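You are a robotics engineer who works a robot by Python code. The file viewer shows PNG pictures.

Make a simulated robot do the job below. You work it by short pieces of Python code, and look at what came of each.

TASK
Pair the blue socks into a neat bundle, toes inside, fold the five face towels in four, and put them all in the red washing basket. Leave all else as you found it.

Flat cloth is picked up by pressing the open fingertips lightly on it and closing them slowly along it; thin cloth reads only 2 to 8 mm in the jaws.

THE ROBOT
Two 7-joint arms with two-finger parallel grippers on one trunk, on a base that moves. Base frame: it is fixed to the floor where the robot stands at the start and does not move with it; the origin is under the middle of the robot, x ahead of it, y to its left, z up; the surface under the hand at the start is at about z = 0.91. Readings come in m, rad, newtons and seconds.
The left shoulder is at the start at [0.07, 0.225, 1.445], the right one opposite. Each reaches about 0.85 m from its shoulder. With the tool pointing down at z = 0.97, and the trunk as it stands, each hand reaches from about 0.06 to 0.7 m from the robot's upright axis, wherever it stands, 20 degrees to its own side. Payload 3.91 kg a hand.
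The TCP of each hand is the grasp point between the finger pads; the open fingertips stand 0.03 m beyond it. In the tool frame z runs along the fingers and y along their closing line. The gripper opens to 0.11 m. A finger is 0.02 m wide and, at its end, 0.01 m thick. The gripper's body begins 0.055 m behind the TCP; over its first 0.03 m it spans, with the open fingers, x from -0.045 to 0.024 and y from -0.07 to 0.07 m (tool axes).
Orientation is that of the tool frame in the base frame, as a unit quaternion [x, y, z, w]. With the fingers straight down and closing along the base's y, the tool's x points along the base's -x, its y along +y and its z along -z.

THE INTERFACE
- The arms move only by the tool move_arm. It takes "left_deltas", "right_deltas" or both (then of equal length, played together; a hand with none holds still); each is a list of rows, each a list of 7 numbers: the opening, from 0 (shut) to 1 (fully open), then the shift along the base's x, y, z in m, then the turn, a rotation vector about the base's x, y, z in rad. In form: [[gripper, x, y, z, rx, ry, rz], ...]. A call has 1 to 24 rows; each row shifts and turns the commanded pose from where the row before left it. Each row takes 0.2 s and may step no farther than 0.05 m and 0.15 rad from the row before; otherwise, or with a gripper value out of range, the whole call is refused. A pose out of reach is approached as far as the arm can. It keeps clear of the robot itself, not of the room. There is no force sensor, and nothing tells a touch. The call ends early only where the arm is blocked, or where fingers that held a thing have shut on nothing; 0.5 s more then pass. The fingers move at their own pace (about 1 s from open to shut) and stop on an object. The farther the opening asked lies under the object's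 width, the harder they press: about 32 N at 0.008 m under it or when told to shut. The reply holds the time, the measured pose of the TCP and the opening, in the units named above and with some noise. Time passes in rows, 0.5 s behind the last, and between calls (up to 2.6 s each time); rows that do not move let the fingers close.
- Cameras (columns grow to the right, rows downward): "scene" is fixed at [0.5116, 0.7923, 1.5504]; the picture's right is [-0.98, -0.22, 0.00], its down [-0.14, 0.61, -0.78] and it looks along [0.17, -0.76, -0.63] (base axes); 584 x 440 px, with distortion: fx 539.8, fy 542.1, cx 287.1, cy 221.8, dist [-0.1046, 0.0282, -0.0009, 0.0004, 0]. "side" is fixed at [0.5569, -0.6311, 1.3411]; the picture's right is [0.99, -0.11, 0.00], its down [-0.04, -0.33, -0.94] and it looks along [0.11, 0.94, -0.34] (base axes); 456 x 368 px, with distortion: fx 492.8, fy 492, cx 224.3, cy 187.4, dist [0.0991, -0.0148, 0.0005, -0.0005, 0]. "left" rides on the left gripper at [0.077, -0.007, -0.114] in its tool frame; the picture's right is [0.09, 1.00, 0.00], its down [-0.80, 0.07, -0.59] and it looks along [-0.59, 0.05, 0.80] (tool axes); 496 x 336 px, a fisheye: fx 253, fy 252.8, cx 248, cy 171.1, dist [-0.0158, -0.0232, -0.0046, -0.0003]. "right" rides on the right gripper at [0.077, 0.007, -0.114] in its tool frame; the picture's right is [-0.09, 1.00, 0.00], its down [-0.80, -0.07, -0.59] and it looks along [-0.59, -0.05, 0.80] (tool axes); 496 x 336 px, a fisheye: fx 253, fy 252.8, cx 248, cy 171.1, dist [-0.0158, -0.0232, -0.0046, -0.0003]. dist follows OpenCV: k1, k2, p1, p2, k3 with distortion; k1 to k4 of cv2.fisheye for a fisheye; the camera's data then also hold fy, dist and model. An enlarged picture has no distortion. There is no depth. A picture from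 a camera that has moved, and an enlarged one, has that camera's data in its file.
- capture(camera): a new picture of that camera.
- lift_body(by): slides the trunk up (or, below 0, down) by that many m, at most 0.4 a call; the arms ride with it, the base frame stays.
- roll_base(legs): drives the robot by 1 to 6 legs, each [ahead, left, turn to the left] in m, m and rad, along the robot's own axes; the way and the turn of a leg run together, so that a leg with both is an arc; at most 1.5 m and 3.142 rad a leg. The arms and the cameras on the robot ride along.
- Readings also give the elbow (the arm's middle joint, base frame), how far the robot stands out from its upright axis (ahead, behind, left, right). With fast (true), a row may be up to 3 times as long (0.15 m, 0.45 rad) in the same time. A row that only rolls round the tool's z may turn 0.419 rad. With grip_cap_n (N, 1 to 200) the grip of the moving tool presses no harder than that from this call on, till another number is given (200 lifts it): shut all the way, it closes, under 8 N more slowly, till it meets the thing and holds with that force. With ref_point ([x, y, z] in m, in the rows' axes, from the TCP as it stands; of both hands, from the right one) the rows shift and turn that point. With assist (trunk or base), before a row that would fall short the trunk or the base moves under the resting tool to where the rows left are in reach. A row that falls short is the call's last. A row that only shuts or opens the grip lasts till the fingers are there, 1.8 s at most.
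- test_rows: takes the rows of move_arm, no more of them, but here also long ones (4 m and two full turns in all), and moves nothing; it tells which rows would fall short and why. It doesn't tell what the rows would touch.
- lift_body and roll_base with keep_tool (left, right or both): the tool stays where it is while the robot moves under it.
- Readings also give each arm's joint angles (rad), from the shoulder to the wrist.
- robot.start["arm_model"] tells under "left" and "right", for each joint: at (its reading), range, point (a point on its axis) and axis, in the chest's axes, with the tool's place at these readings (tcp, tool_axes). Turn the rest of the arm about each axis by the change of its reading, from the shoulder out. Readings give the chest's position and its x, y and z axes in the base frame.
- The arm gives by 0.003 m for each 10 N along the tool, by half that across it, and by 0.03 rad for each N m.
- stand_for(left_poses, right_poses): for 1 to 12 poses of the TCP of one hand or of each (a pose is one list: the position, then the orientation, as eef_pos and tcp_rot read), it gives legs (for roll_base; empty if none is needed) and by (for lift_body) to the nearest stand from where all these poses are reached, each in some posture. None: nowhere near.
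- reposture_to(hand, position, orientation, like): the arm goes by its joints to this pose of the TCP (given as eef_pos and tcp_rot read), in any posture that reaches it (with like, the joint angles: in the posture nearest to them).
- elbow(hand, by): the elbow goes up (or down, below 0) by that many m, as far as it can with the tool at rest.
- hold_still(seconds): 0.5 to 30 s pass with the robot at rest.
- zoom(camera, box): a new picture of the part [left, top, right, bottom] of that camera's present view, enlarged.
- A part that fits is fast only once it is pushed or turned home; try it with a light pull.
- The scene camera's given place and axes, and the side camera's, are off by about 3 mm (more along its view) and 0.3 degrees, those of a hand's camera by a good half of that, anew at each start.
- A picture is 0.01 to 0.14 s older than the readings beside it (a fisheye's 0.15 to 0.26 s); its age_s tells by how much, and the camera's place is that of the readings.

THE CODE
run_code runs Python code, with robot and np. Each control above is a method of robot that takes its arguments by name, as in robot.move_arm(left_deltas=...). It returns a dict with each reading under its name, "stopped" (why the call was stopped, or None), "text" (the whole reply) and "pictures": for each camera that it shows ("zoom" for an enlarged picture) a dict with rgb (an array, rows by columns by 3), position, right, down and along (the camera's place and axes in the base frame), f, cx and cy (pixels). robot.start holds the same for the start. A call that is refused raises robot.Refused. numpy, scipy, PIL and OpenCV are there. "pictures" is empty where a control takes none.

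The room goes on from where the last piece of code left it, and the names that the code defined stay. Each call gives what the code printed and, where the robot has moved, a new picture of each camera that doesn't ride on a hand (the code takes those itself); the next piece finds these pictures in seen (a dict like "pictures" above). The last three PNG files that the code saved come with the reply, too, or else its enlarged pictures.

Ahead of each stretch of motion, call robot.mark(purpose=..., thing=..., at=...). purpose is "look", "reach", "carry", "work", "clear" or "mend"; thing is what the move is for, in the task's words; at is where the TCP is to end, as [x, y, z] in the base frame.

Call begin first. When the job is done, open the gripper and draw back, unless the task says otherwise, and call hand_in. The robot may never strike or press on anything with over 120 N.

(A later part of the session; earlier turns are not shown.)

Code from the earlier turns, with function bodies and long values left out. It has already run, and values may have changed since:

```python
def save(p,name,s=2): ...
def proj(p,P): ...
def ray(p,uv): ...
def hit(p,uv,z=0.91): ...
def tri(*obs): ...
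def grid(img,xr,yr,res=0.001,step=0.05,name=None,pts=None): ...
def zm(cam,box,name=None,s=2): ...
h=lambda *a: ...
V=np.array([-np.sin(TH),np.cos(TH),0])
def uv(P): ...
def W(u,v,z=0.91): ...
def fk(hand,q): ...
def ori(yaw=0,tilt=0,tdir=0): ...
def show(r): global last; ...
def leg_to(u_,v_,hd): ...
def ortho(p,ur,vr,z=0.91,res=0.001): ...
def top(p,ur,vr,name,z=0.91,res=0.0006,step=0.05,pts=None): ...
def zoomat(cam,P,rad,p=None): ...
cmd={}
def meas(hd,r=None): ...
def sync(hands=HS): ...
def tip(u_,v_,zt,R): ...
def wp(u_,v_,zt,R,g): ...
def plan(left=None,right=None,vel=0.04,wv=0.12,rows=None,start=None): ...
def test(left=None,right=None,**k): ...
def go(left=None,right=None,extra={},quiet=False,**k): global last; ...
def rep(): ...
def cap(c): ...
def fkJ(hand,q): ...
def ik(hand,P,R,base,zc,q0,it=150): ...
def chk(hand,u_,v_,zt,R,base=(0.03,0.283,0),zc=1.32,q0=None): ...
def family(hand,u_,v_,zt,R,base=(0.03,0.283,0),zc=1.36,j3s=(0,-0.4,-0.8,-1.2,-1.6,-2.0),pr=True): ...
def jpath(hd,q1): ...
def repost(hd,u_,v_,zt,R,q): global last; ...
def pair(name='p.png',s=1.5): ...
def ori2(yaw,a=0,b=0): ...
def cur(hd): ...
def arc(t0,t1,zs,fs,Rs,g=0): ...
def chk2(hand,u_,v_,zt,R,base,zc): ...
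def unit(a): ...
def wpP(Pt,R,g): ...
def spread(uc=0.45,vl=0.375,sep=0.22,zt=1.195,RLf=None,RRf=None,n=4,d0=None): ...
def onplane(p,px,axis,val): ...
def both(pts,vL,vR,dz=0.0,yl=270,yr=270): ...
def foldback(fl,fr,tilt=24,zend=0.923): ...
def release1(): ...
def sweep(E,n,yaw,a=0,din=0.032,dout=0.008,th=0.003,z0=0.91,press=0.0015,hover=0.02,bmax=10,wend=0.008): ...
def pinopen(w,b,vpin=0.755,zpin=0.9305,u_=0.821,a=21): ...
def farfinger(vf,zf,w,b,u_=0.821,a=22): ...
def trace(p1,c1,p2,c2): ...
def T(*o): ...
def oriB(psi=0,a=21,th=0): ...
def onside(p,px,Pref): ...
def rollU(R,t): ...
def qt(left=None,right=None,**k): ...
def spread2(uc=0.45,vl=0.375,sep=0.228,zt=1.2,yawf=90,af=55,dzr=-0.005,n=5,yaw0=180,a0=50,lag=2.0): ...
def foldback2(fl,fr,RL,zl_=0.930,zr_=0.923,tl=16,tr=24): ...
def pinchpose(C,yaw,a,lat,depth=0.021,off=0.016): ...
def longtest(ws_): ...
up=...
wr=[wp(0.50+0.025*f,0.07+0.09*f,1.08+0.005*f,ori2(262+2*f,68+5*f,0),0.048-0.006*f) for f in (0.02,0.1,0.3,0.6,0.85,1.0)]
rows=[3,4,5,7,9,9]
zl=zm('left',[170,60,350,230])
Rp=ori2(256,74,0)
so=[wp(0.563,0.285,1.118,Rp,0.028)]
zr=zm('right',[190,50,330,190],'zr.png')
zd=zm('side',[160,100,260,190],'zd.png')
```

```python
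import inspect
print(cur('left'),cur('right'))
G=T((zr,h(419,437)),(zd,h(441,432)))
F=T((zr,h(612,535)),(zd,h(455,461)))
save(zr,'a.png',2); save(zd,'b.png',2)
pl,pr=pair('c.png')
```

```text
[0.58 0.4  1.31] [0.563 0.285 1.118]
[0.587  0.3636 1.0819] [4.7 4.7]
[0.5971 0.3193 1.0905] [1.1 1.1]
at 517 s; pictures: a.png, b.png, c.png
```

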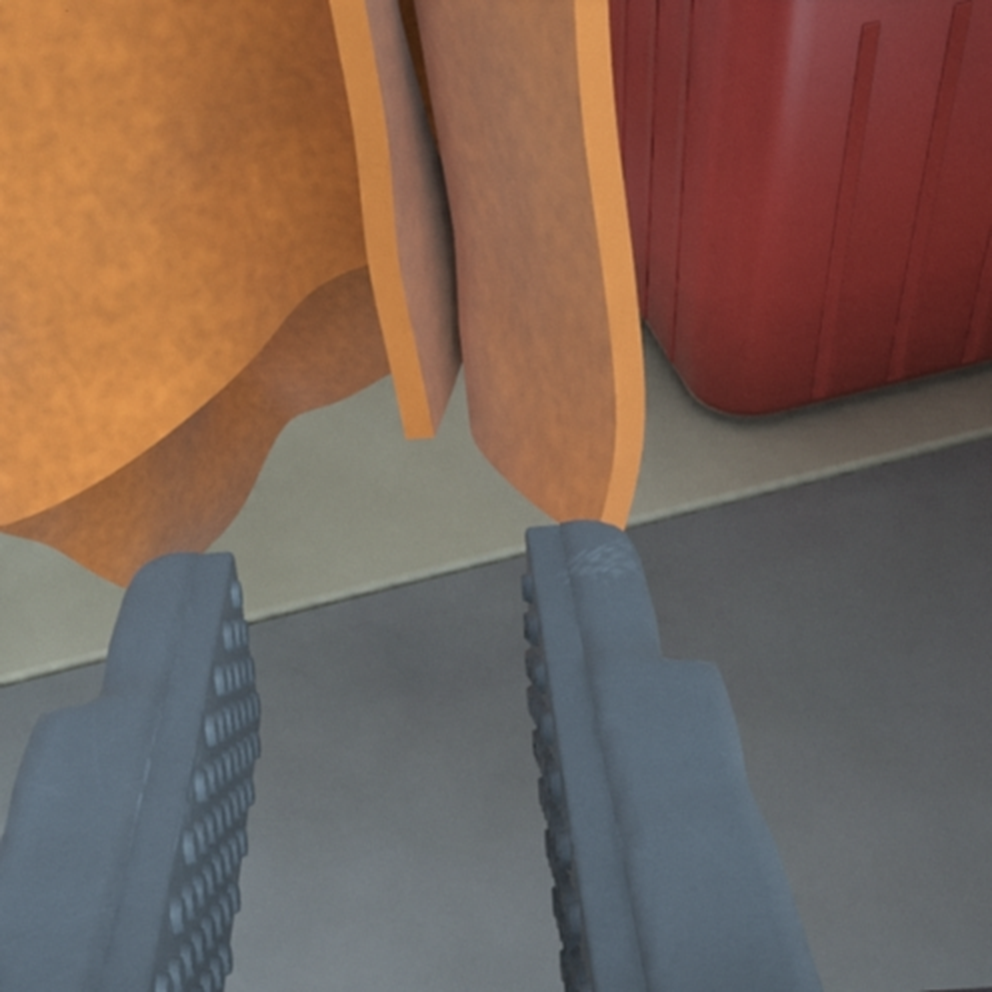

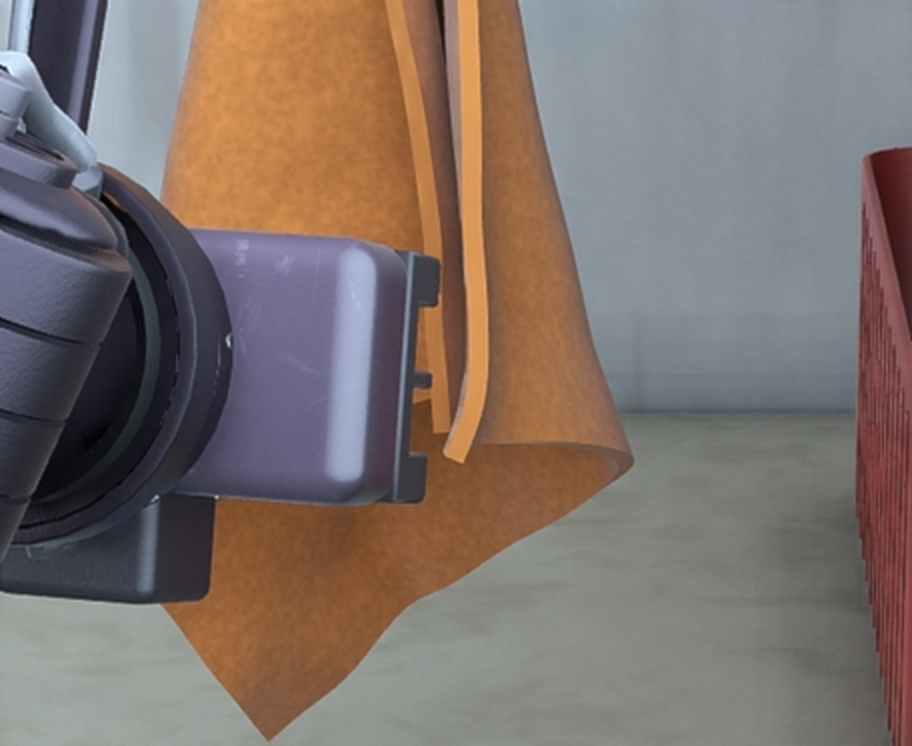

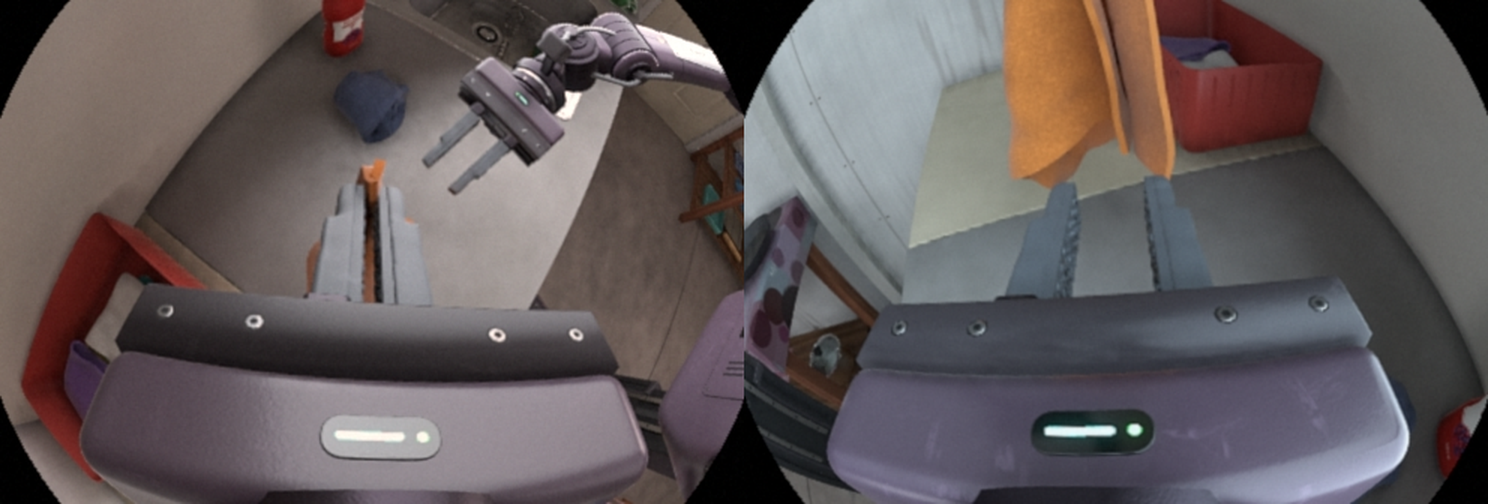

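```python
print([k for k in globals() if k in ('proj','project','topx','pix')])
zr=zm('right',[180,30,330,180],'a.png',2)
ps=cap('side'); pc=cap('scene')
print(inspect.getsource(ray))
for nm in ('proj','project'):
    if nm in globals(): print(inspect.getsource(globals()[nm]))
```

```text
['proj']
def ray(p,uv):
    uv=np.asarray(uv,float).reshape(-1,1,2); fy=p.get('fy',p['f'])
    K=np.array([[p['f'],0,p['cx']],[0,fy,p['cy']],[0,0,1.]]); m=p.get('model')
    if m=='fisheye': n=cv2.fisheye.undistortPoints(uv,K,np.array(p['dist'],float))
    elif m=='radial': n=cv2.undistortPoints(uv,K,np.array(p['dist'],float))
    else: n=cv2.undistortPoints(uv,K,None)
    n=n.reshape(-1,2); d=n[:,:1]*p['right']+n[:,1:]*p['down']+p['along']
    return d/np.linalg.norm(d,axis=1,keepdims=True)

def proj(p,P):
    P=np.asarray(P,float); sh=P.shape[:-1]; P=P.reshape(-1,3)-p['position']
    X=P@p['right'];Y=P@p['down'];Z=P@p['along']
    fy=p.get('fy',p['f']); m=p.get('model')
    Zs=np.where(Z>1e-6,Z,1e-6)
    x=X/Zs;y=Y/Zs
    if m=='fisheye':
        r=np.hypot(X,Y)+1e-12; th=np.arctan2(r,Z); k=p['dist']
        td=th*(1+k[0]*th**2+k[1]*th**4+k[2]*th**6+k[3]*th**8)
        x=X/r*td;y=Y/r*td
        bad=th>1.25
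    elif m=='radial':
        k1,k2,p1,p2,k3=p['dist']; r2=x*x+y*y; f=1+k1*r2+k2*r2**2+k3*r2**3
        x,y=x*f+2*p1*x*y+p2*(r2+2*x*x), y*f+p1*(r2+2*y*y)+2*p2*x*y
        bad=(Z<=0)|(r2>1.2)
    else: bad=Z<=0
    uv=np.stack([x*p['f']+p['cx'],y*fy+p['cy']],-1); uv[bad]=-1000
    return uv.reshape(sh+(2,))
at 517 s; pictures: a.png
```

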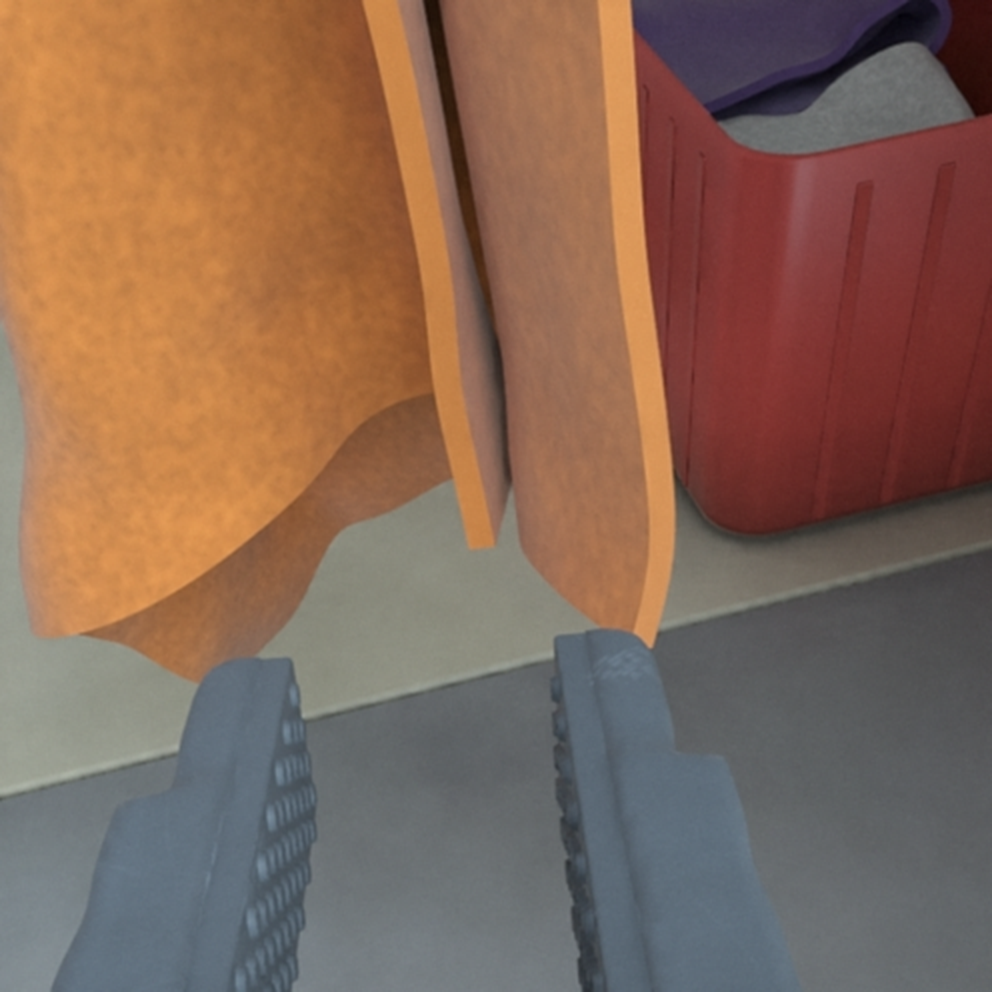

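```python
def zat(cam,P,half,name,s=2,asp=None):
    p=cap(cam); q=proj(p,W(*P)); H_,W_=p['rgb'].shape[:2]
    hy=half*H_/W_
    box=[max(0,q[0]-half),max(0,q[1]-hy),min(W_,q[0]+half),min(H_,q[1]+hy)]
    return zm(cam,[int(round(b)) for b in box],name,s)
zd=zat('side',(0.587,0.36,1.09),40,'b.png')
zc=zat('scene',(0.587,0.36,1.09),60,'c.png')
print(proj(zd,W(0.587,0.3636,1.082))*2, proj(zc,W(0.587,0.3636,1.082))*2, proj(zc,W(0.597,0.319,1.09))*2)
```

```text
[456.0369 410.1817] [576.1456 504.2549] [617.5489 241.2443]
at 517 s; pictures: b.png, c.png
```

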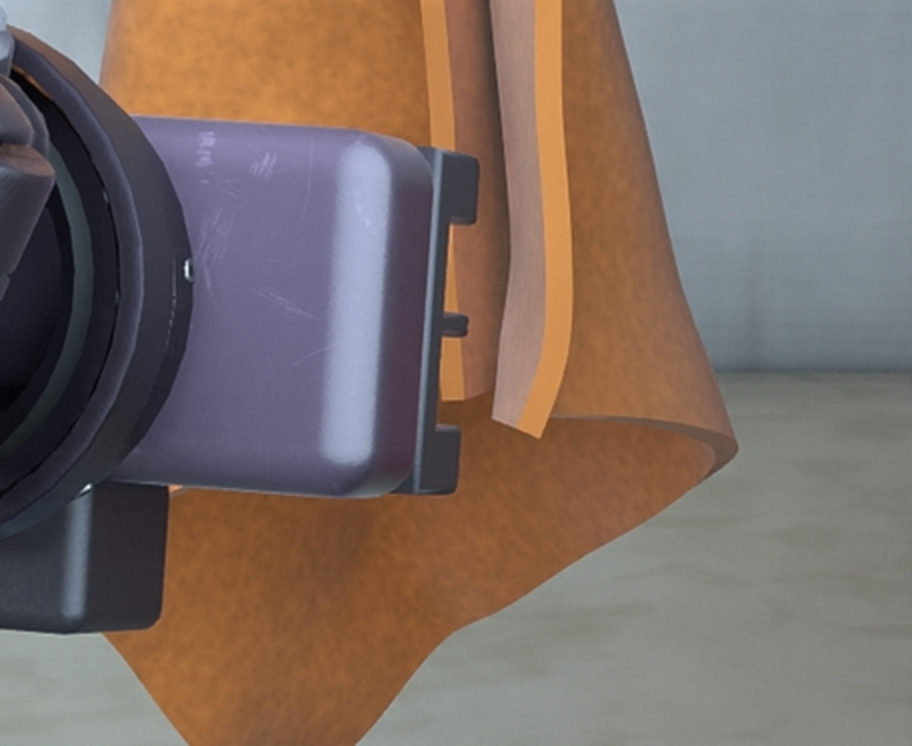

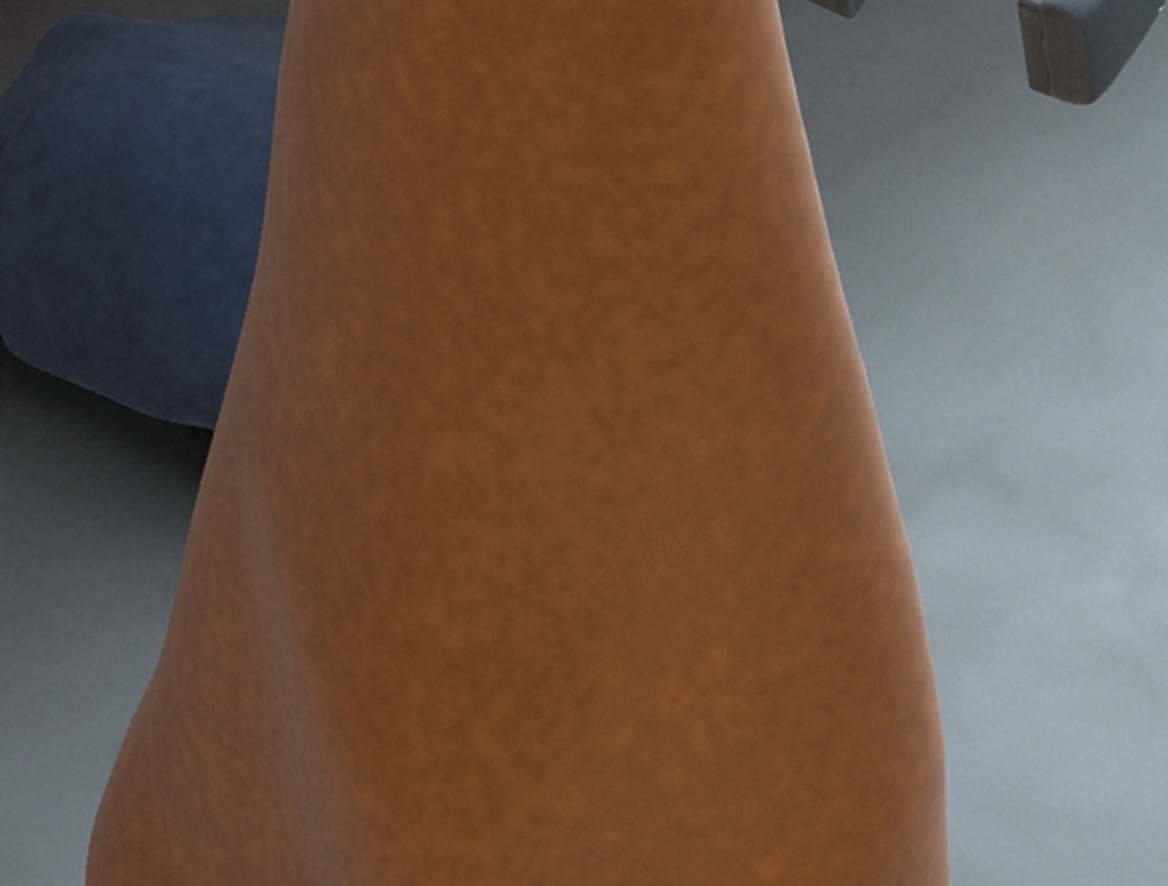

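```python
G=T((zr,h(482,547)),(zd,h(453,399)))
F=T((zr,h(645,648)),(zd,h(532,433)))
R=cmd['right'][1]; print('z',uv(R[:,2]),'y',uv(R[:,1]),'x',uv(R[:,0]))
Pt=W(*cur('right'))
for nm,X in (('G',G),('F',F)):
    print(nm,(W(*X)-Pt)@R)
# rays of right cam in tool coordinates
for nm,px in (('G',h(482,547)),('Gup',h(440,330)),('F',h(645,648)),('Fup',h(645,330)),('gap',h(510,480))):
    d=ray(zr,px)[0]; o=zr['position']
    print(nm,[np.round((o+t*d-Pt)@R,4) for t in (0.19,0.21,0.23,0.25)])
```

```text
[0.586  0.3563 1.0855] [0.9 0.9]
[0.6005 0.319  1.0902] [1. 1.]
z [ 0.2326  0.9327 -0.2756] y [ 0.9703 -0.2419 -0.    ] x [0.0667 0.2674 0.9613]
G [-0.0106  0.0051  0.0808]
F [-0.0152  0.0281  0.0481]
G [array([0.0081, 0.0049, 0.0318]), array([0.0007, 0.0047, 0.0504]), array([-0.0066,  0.0045,  0.069 ]), array([-0.0139,  0.0043,  0.0876])]
Gup [array([0.033 , 0.0017, 0.0396]), array([0.0283, 0.0012, 0.059 ]), array([0.0236, 0.0007, 0.0785]), array([0.0189, 0.0001, 0.0979])]
F [array([-0.0048,  0.025 ,  0.0252]), array([-0.0135,  0.0269,  0.0431]), array([-0.0221,  0.0288,  0.0611]), array([-0.0308,  0.0307,  0.079 ])]
Fup [array([0.0311, 0.0267, 0.0381]), array([0.0262, 0.0288, 0.0574]), array([0.0213, 0.0308, 0.0767]), array([0.0164, 0.0329, 0.096 ])]
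gap [array([0.0155, 0.0091, 0.0345]), array([0.0089, 0.0093, 0.0534]), array([0.0024, 0.0095, 0.0723]), array([-0.0041,  0.0098,  0.0912])]
at 517 s; pictures: none, as the robot has not moved
```

```python
P,Rp=pinchpose(G,256,74,lat=-0.009,depth=0.019)
print(uv(P))
robot.mark(purpose='reach',thing='orange face towel, second corner',at=P.tolist())
go(right=[wpP(P-0.03*Rp[:,2],Rp,0.028)],rows=[4])
zr=zm('right',[180,30,330,180],'a.png',2)
zd=zat('side',(0.587,0.36,1.09),40,'b.png')
```

```text
[0.5827 0.3805 1.0957]
t=518.5 zc=1.331
 l tip=[0.5809, 0.3998, 1.3104] err_mm=[0.9, -0.1, 0.3] dR=0.007 w=0.0042 q=[2.69, 1.5, -2.01, 2.08, -1.31, 0.43, -1.47] elb=[0.31, 0.76, 1.36]
 r tip=[0.5755, 0.3519, 1.1036] err_mm=[-0.2, -0.6, -0.2] dR=0.007 w=0.0273 q=[1.33, 0.3, -1.68, 1.44, -0.22, 0.44, -1.95] elb=[0.27, -0.1, 1.26]
at 519 s; pictures: scene, side, a.png, b.png
```

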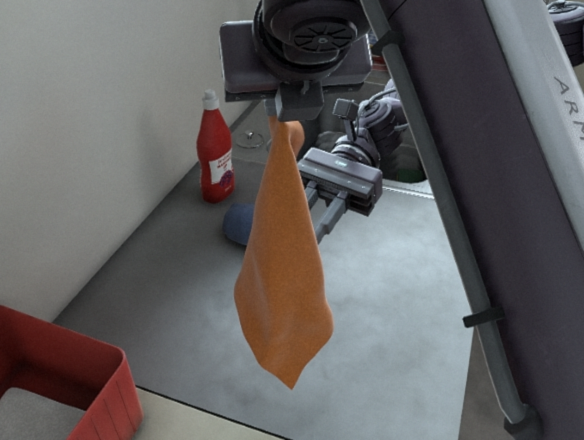

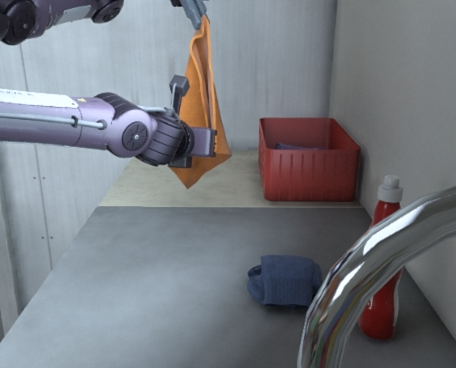

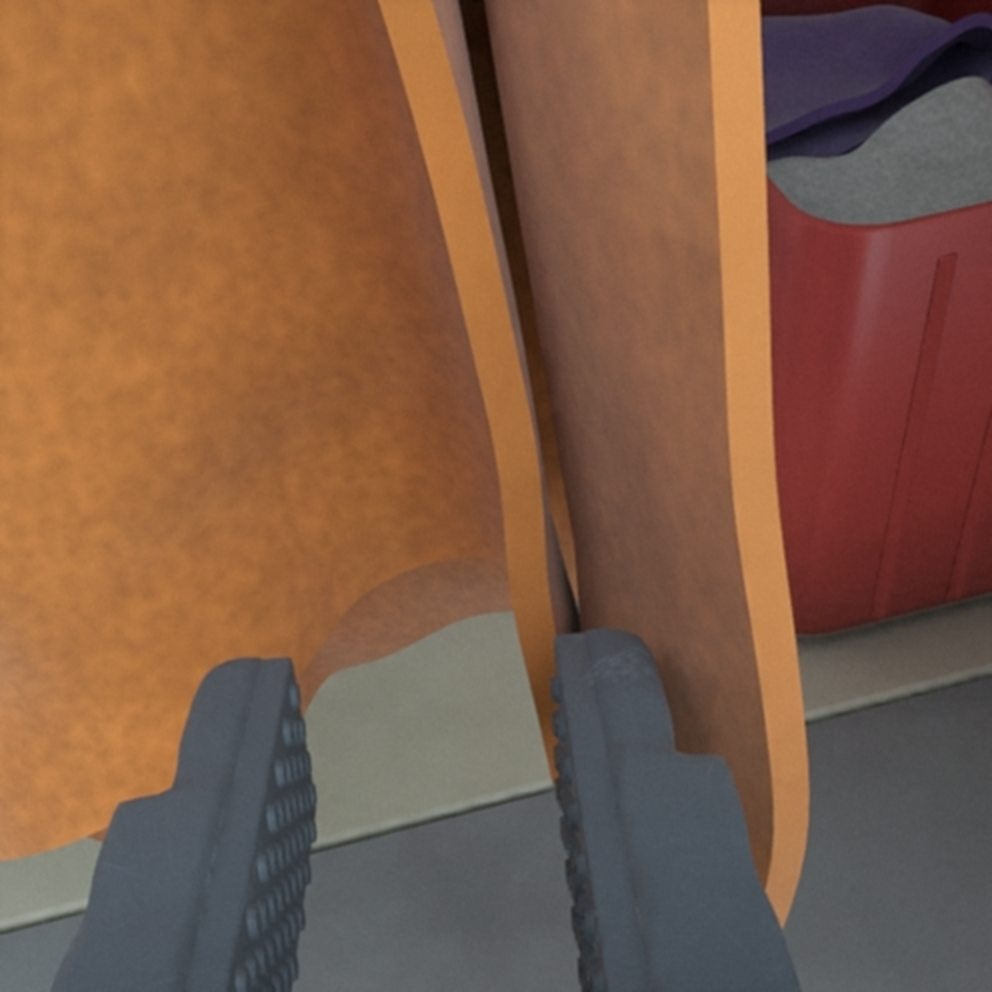

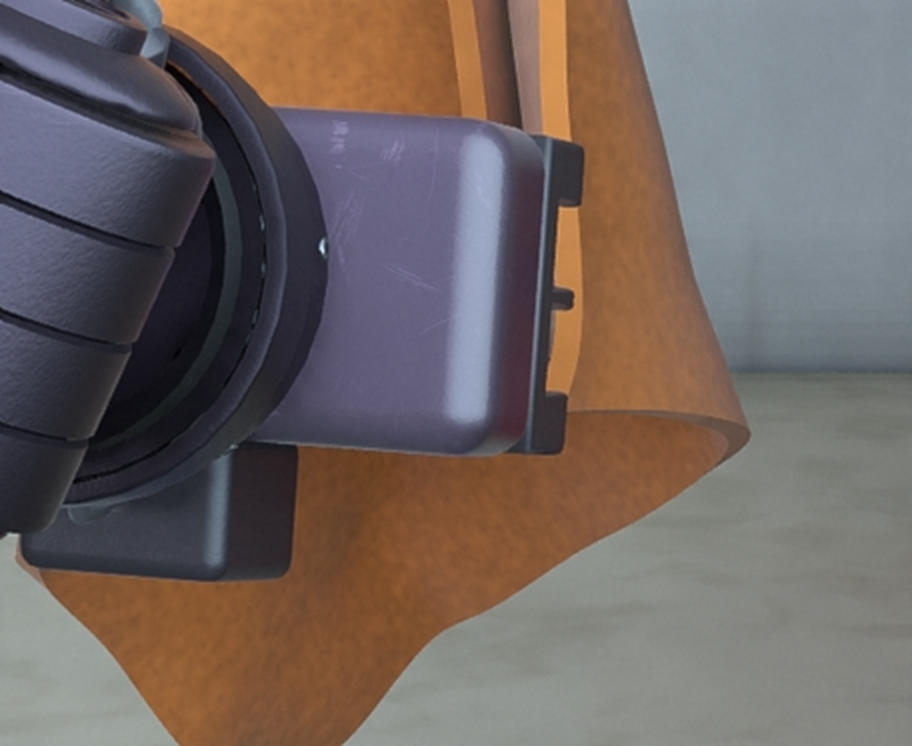

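```python
P1=P-0.026*Rp[:,2]+0.006*Rp[:,1]
P2=P-0.012*Rp[:,2]+0.008*Rp[:,1]
go(right=[wpP(P1,Rp,0.028),wpP(P2,Rp,0.028)],rows=[1,1])
zr=zm('right',[180,30,330,180],'a.png',2)
```

```text
t=520.5 zc=1.331
 l tip=[0.5813, 0.4005, 1.3101] err_mm=[1.2, 0.6, 0.0] dR=0.008 w=0.0042 q=[2.69, 1.5, -2.01, 2.08, -1.31, 0.43, -1.47] elb=[0.31, 0.76, 1.36]
 r tip=[0.5874, 0.3674, 1.098] err_mm=[-0.3, 0.1, -0.8] dR=0.007 w=0.0273 q=[1.32, 0.23, -1.68, 1.36, -0.22, 0.45, -1.96] elb=[0.28, -0.08, 1.25]
at 521 s; pictures: scene, side, a.png
```

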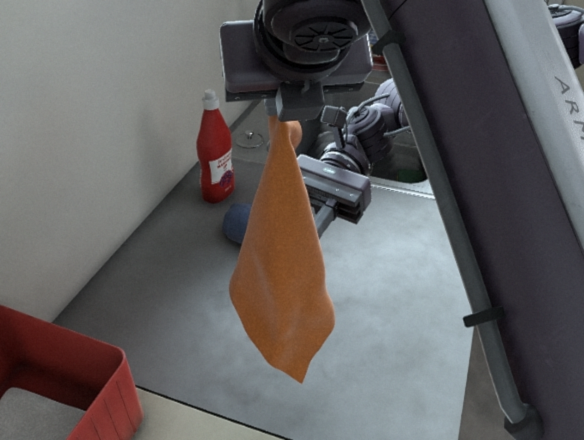

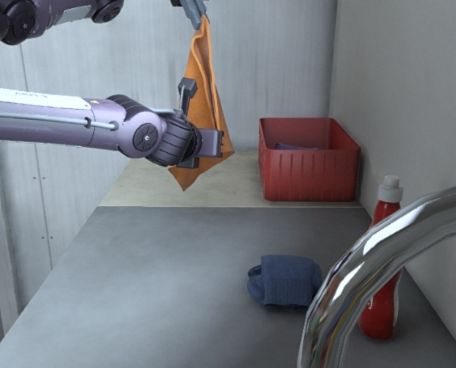

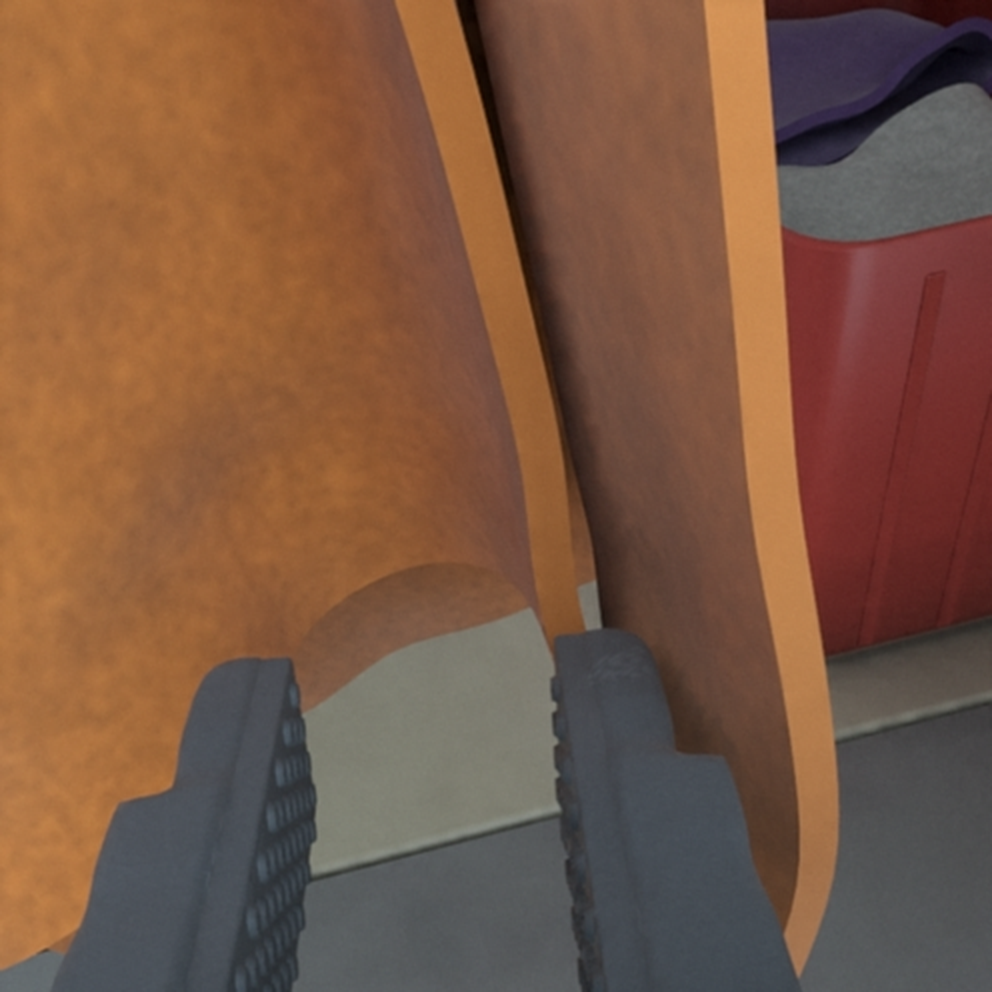

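```python
zd=zat('side',(0.59,0.37,1.20),75,'b.png')
pr=cap('right'); save(pr,'a.png',2)
zr=zm('right',[190,0,310,120],'c.png',2)
```

```text
at 522 s; pictures: b.png, a.png, c.png
```

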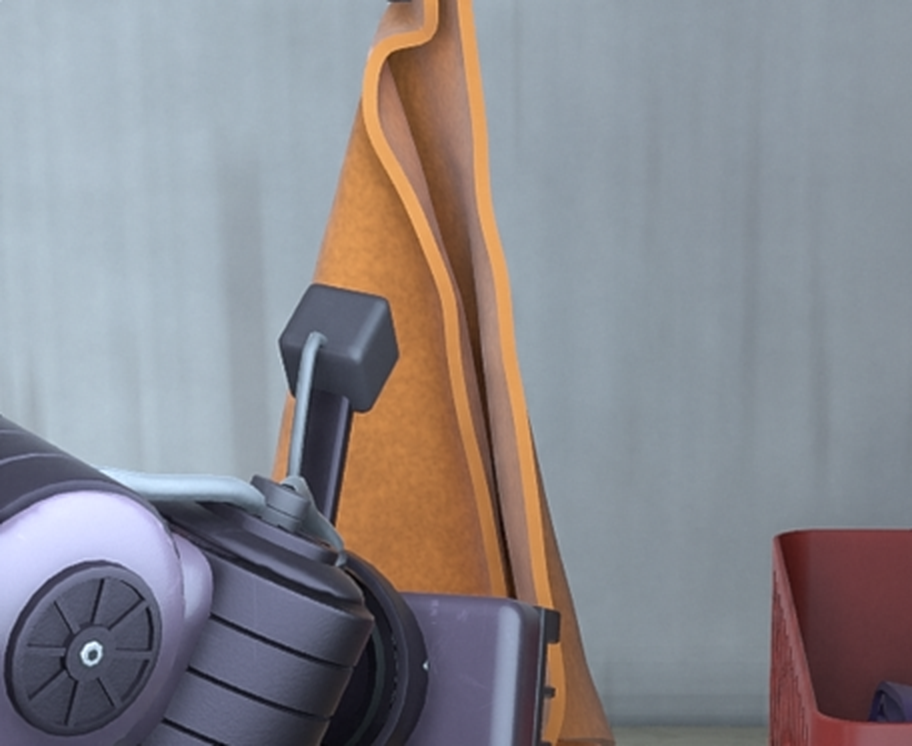

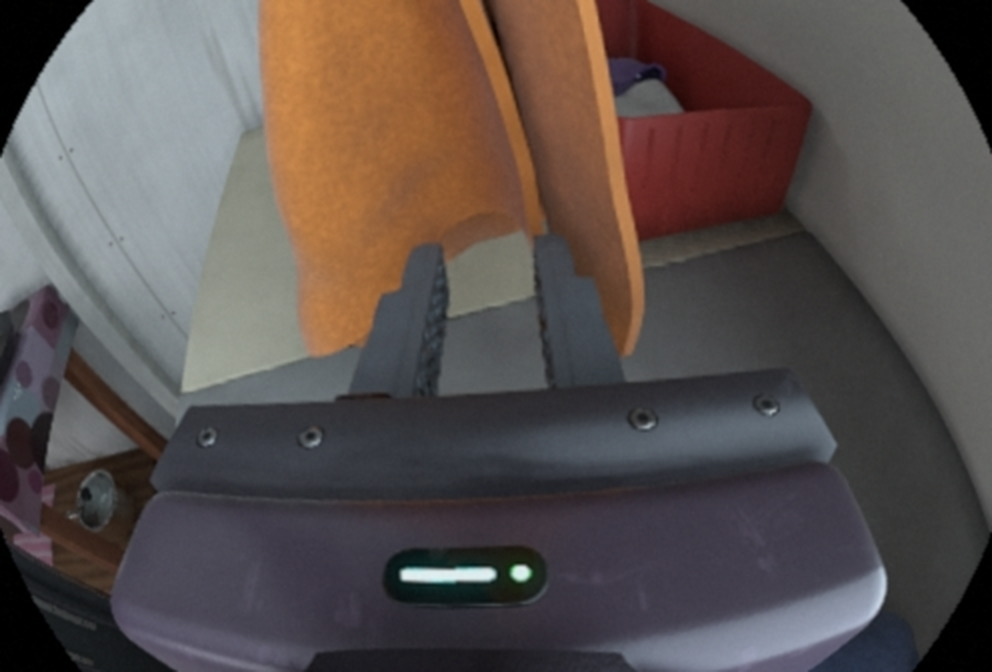

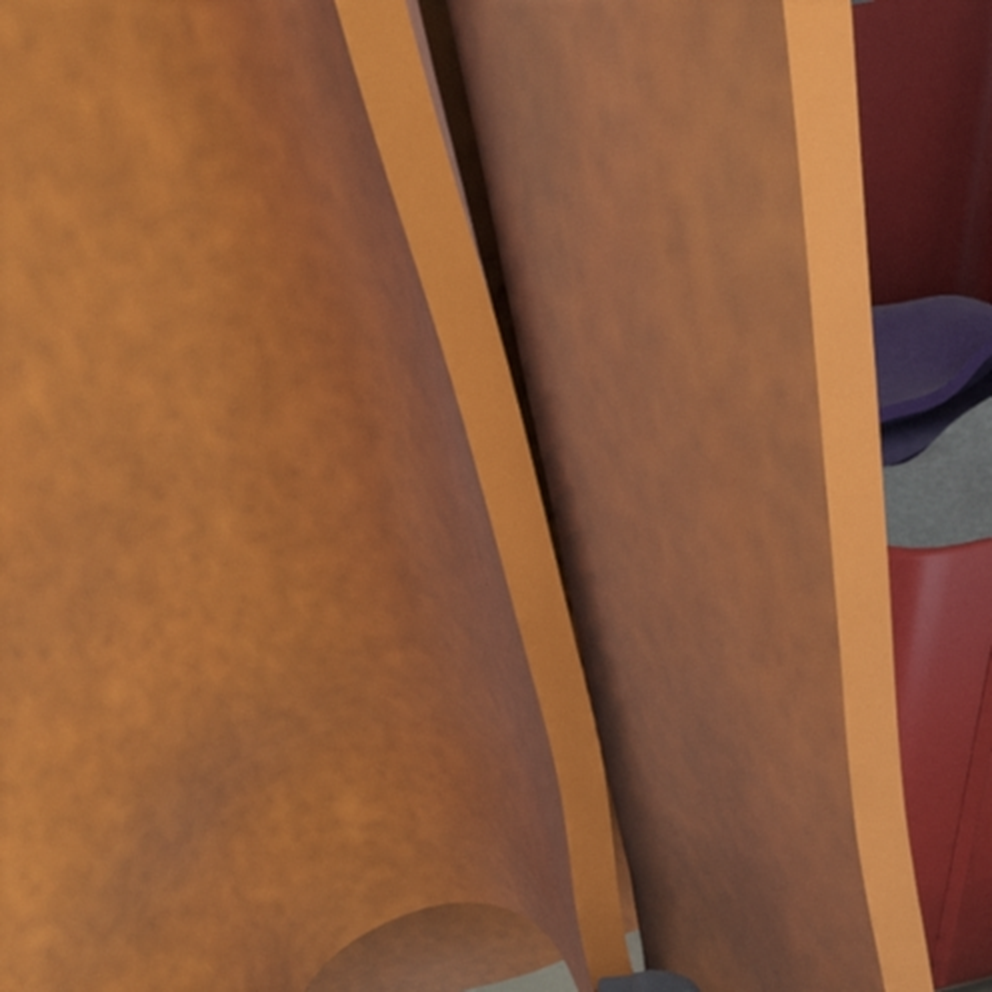

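```python
for px in [(372,90),(400,180),(433,250),(447,300),(460,400),(485,500)]:
    print(px,np.round(onplane(zd,h(*px),V,0.365),4))
for px in [(478,90),(483,180),(495,250),(503,300),(517,400),(533,500)]:
    print('F',px,np.round(onplane(zd,h(*px),V,0.35),4))
Rq=ori2(262,74,0)
ws=[wp(0.574,0.335,1.125,ori2(258,74,0),0.028),wp(0.566,0.325,1.235,Rq,0.028)]
print(qt(right=ws,rows=[1,3])[:200])
```

```text
(372, 90) [0.5665 0.365  1.2826]
(400, 180) [0.5743 0.365  1.2567]
(433, 250) [0.5839 0.365  1.2362]
(447, 300) [0.5879 0.365  1.2214]
(460, 400) [0.5915 0.365  1.1912]
(485, 500) [0.5989 0.365  1.1604]
F (478, 90) [0.5984 0.35   1.2835]
F (483, 180) [0.5996 0.35   1.2581]
F (495, 250) [0.603  0.35   1.2379]
F (503, 300) [0.6053 0.35   1.2233]
F (517, 400) [0.6093 0.35   1.1937]
F (533, 500) [0.6141 0.35   1.1633]
every row is in reach
at 522 s; pictures: scene, side
```

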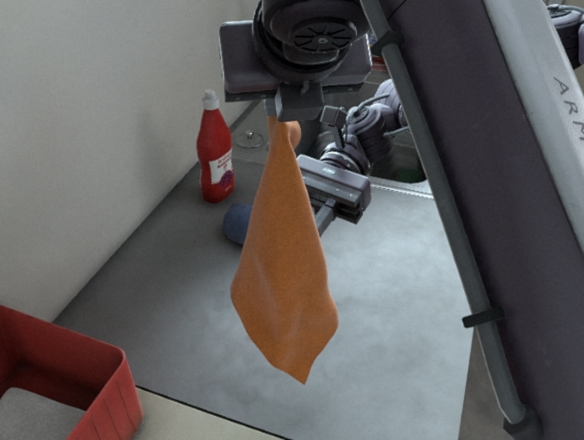

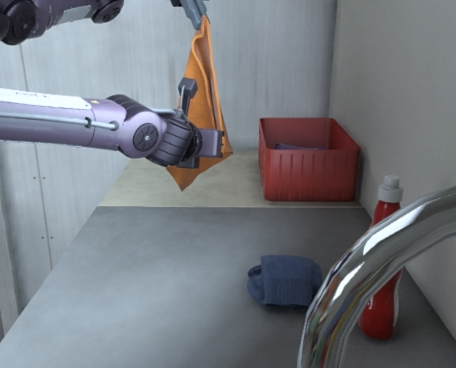

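```python
robot.mark(purpose='mend',thing='orange face towel, edge of the second corner',at=W(0.568,0.325,1.235).tolist())
ws=[wp(0.575,0.338,1.125,ori2(258,74,0),0.028),wp(0.568,0.325,1.235,Rq,0.028)]
go(right=ws,rows=[1,3])
zd=zat('side',(0.59,0.37,1.20),75,'b.png')
zr=zm('right',[160,0,340,180],'a.png',2)
zc=zat('scene',(0.58,0.37,1.25),70,'c.png',1.5)
```

```text
t=523.6 zc=1.331
 l tip=[0.581, 0.3995, 1.3105] err_mm=[1.0, -0.4, 0.4] dR=0.008 w=0.0042 q=[2.69, 1.5, -2.01, 2.08, -1.31, 0.43, -1.47] elb=[0.31, 0.76, 1.36]
 r tip=[0.5674, 0.3245, 1.235] err_mm=[-0.6, -0.5, 0.1] dR=0.004 w=0.0273 q=[1.54, 0.38, -1.55, 1.51, -0.37, 0.61, -1.81] elb=[0.27, -0.12, 1.32]
Traceback (most recent call last):
  File "code204", line 7, in <module>
    zc=zat('scene',(0.58,0.37,1.25),70,'c.png',1.5)
  File "code198", line 6, in zat
    return zm(cam,[int(round(b)) for b in box],name,s)
  File "code3", line 4, in zm
    if name: save(p,name,s)
             ~~~~^^^^^^^^^^
  File "code1", line 9, in save
    im=Image.fromarray(p['rgb']); im=im.resize((im.width*s,im.height*s),Image.LANCZOS); im.save(name)
                                     ~~~~~~~~~^^^^^^^^^^^^^^^^^^^^^^^^^^^^^^^^^^^^^^^^
TypeError: 'float' object cannot be interpreted as an integer
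at 525 s; pictures: scene, side, b.png, a.png
```

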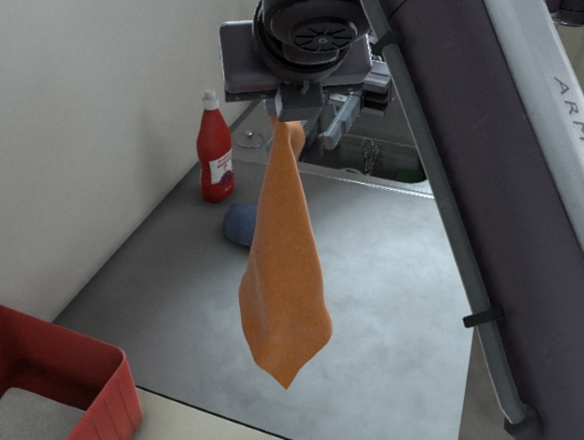

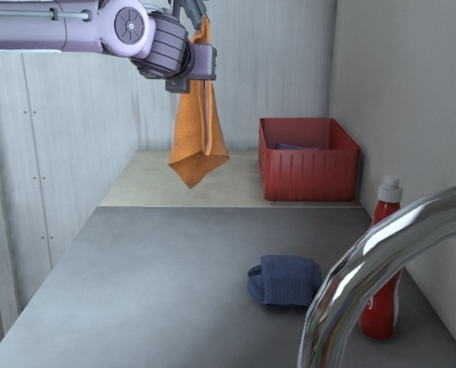

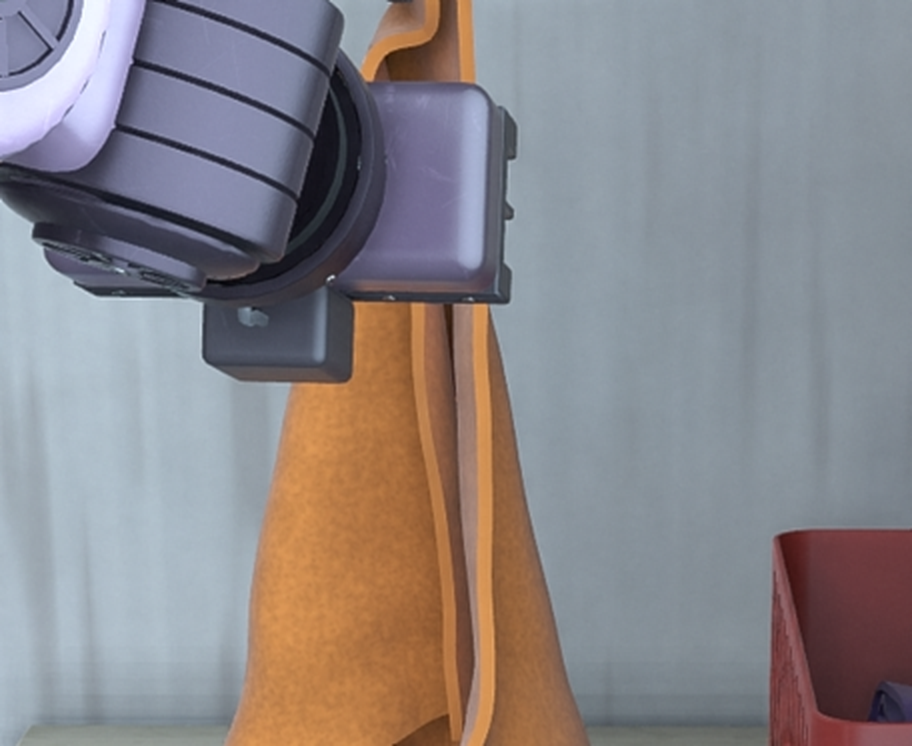

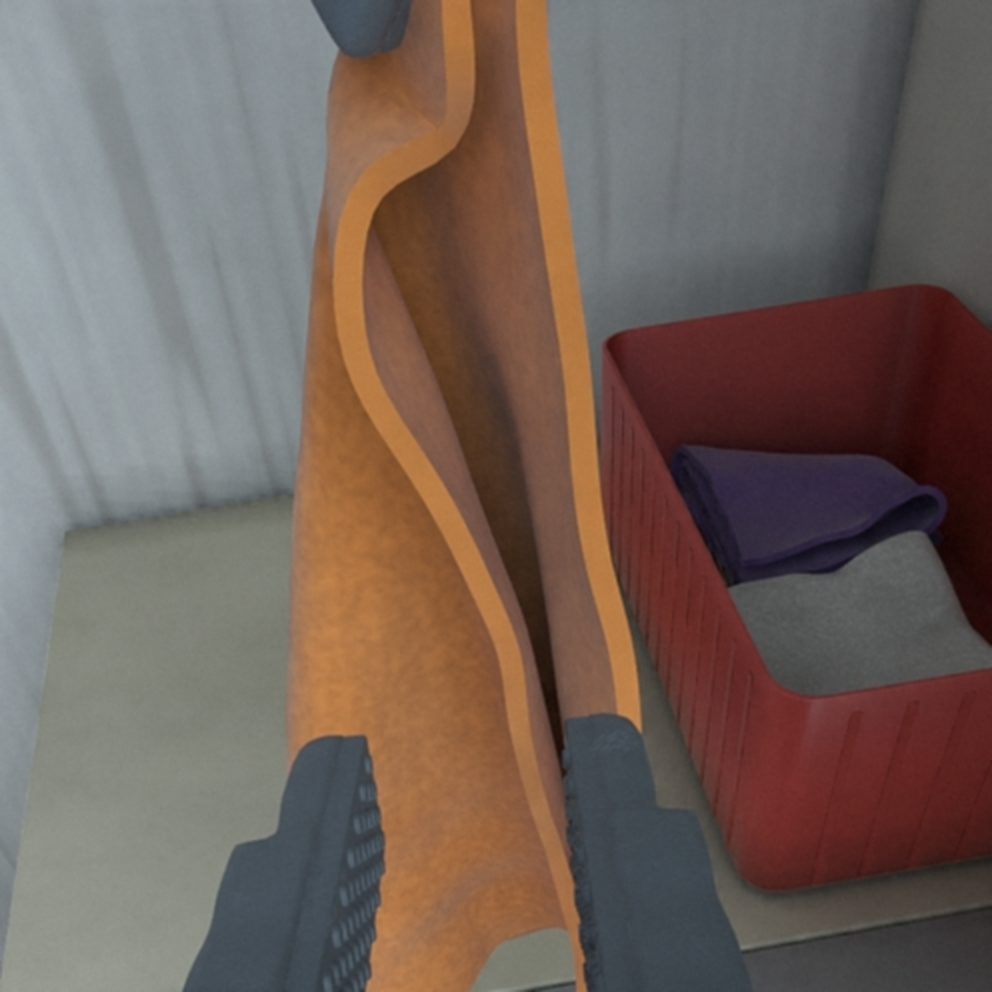

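```python
a=T((zd,h(430,33)),(zr,h(452,138)))
b=T((zd,h(378,52)),(zr,h(368,192)))
c=T((zd,h(417,300)),(zr,h(510,660)))
d=T((zd,h(457,739)),(zr,h(580,990)))
Pt=W(*cur('right'));R=cmd['right'][1]
for px in [(350,300),(375,400),(440,500),(490,600),(512,670),(525,770),(560,880)]:
    print(px,[np.round(onplane(zr,h(*px),V,v_),3) for v_ in (0.36,0.375,0.39)])
for px in [(580,400),(588,500),(610,600),(626,680)]:
    print('F',px,[np.round(onplane(zr,h(*px),V,v_),3) for v_ in (0.345,0.36,0.375)])
zc=zat('scene',(0.58,0.37,1.25),70,'c.png',2)
```

```text
[0.581  0.3993 1.2963] [1.4 1.4]
[0.5663 0.3953 1.2917] [0.2 0.2]
[0.5787 0.3728 1.2204] [0.2 0.2]
[0.5916 0.3932 1.0767] [3.5 3.5]
(350, 300) [array([0.56 , 0.36 , 1.291]), array([0.56 , 0.375, 1.285]), array([0.561, 0.39 , 1.28 ])]
(375, 400) [array([0.561, 0.36 , 1.278]), array([0.562, 0.375, 1.271]), array([0.562, 0.39 , 1.264])]
(440, 500) [array([0.569, 0.36 , 1.262]), array([0.57 , 0.375, 1.253]), array([0.571, 0.39 , 1.245])]
(490, 600) [array([0.575, 0.36 , 1.243]), array([0.576, 0.375, 1.233]), array([0.578, 0.39 , 1.222])]
(512, 670) [array([0.577, 0.36 , 1.228]), array([0.579, 0.375, 1.216]), array([0.581, 0.39 , 1.204])]
(525, 770) [array([0.578, 0.36 , 1.204]), array([0.58 , 0.375, 1.19 ]), array([0.583, 0.39 , 1.175])]
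(560, 880) [array([0.584, 0.36 , 1.17 ]), array([0.587, 0.375, 1.152]), array([0.59 , 0.39 , 1.134])]
F (580, 400) [array([0.587, 0.345, 1.281]), array([0.59 , 0.36 , 1.273]), array([0.593, 0.375, 1.266])]
F (588, 500) [array([0.588, 0.345, 1.267]), array([0.591, 0.36 , 1.258]), array([0.595, 0.375, 1.249])]
F (610, 600) [array([0.591, 0.345, 1.25 ]), array([0.595, 0.36 , 1.239]), array([0.599, 0.375, 1.228])]
F (626, 680) [array([0.594, 0.345, 1.234]), array([0.598, 0.36 , 1.222]), array([0.602, 0.375, 1.209])]
at 527 s; pictures: c.png
```

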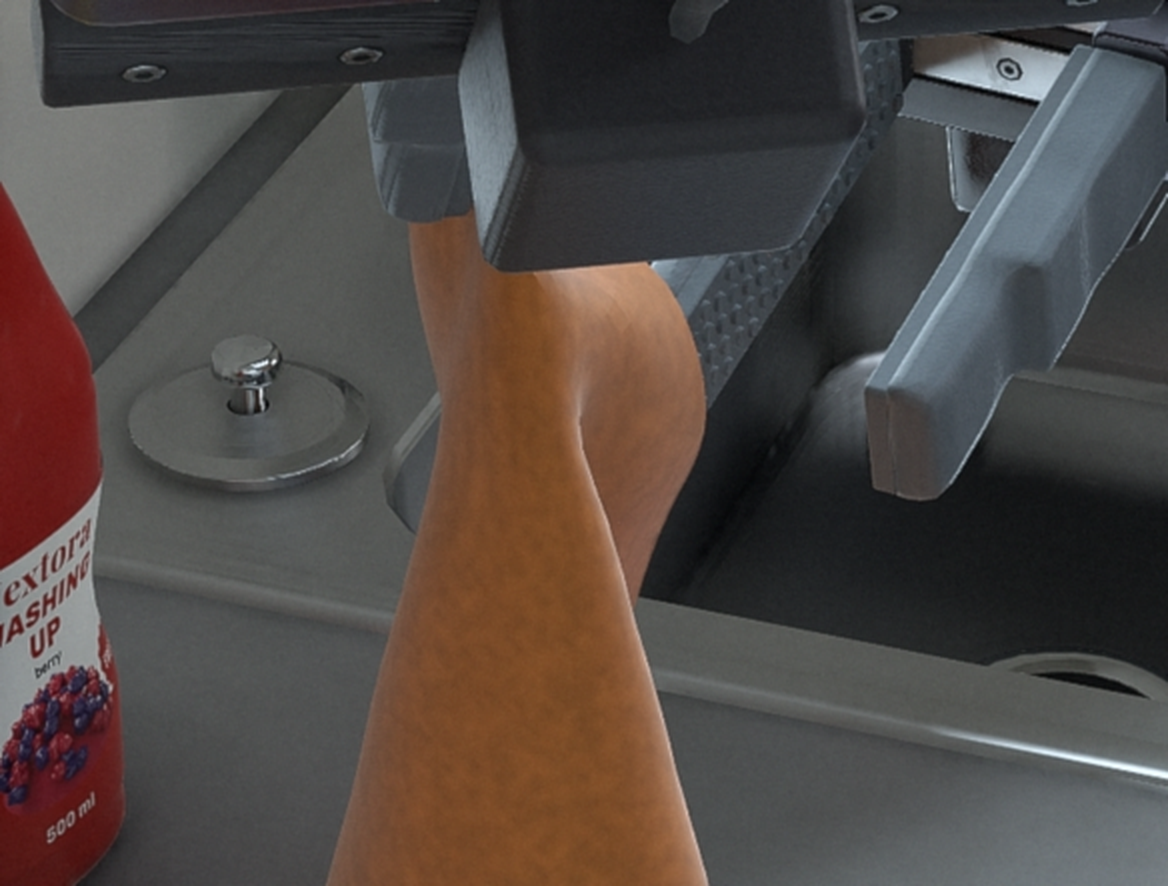

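```python
robot.mark(purpose='reach',thing='orange face towel, second corner',at=W(0.573,0.385,1.10).tolist())
ws=[wp(0.560,0.362,1.258,Rq,0.028),wp(0.5635,0.398,1.250,Rq,0.028),wp(0.569,0.398,1.215,Rq,0.028),wp(0.572,0.390,1.15,Rq,0.028)]
go(right=ws,rows=[1,2,2,3])
zd=zat('side',(0.59,0.37,1.15),75,'b.png')
zr=zm('right',[160,20,340,200],'a.png',2)
```

```text
t=529.1 zc=1.331
 l tip=[0.5809, 0.4, 1.3103] err_mm=[0.9, 0.2, 0.2] dR=0.007 w=0.0042 q=[2.69, 1.5, -2.01, 2.08, -1.31, 0.43, -1.47] elb=[0.31, 0.76, 1.36]
 r tip=[0.5714, 0.3895, 1.1492] err_mm=[-0.6, -0.5, -0.8] dR=0.001 w=0.0273 q=[1.41, 0.2, -1.65, 1.38, -0.27, 0.52, -1.9] elb=[0.29, -0.07, 1.28]
at 530 s; pictures: scene, side, b.png, a.png
```

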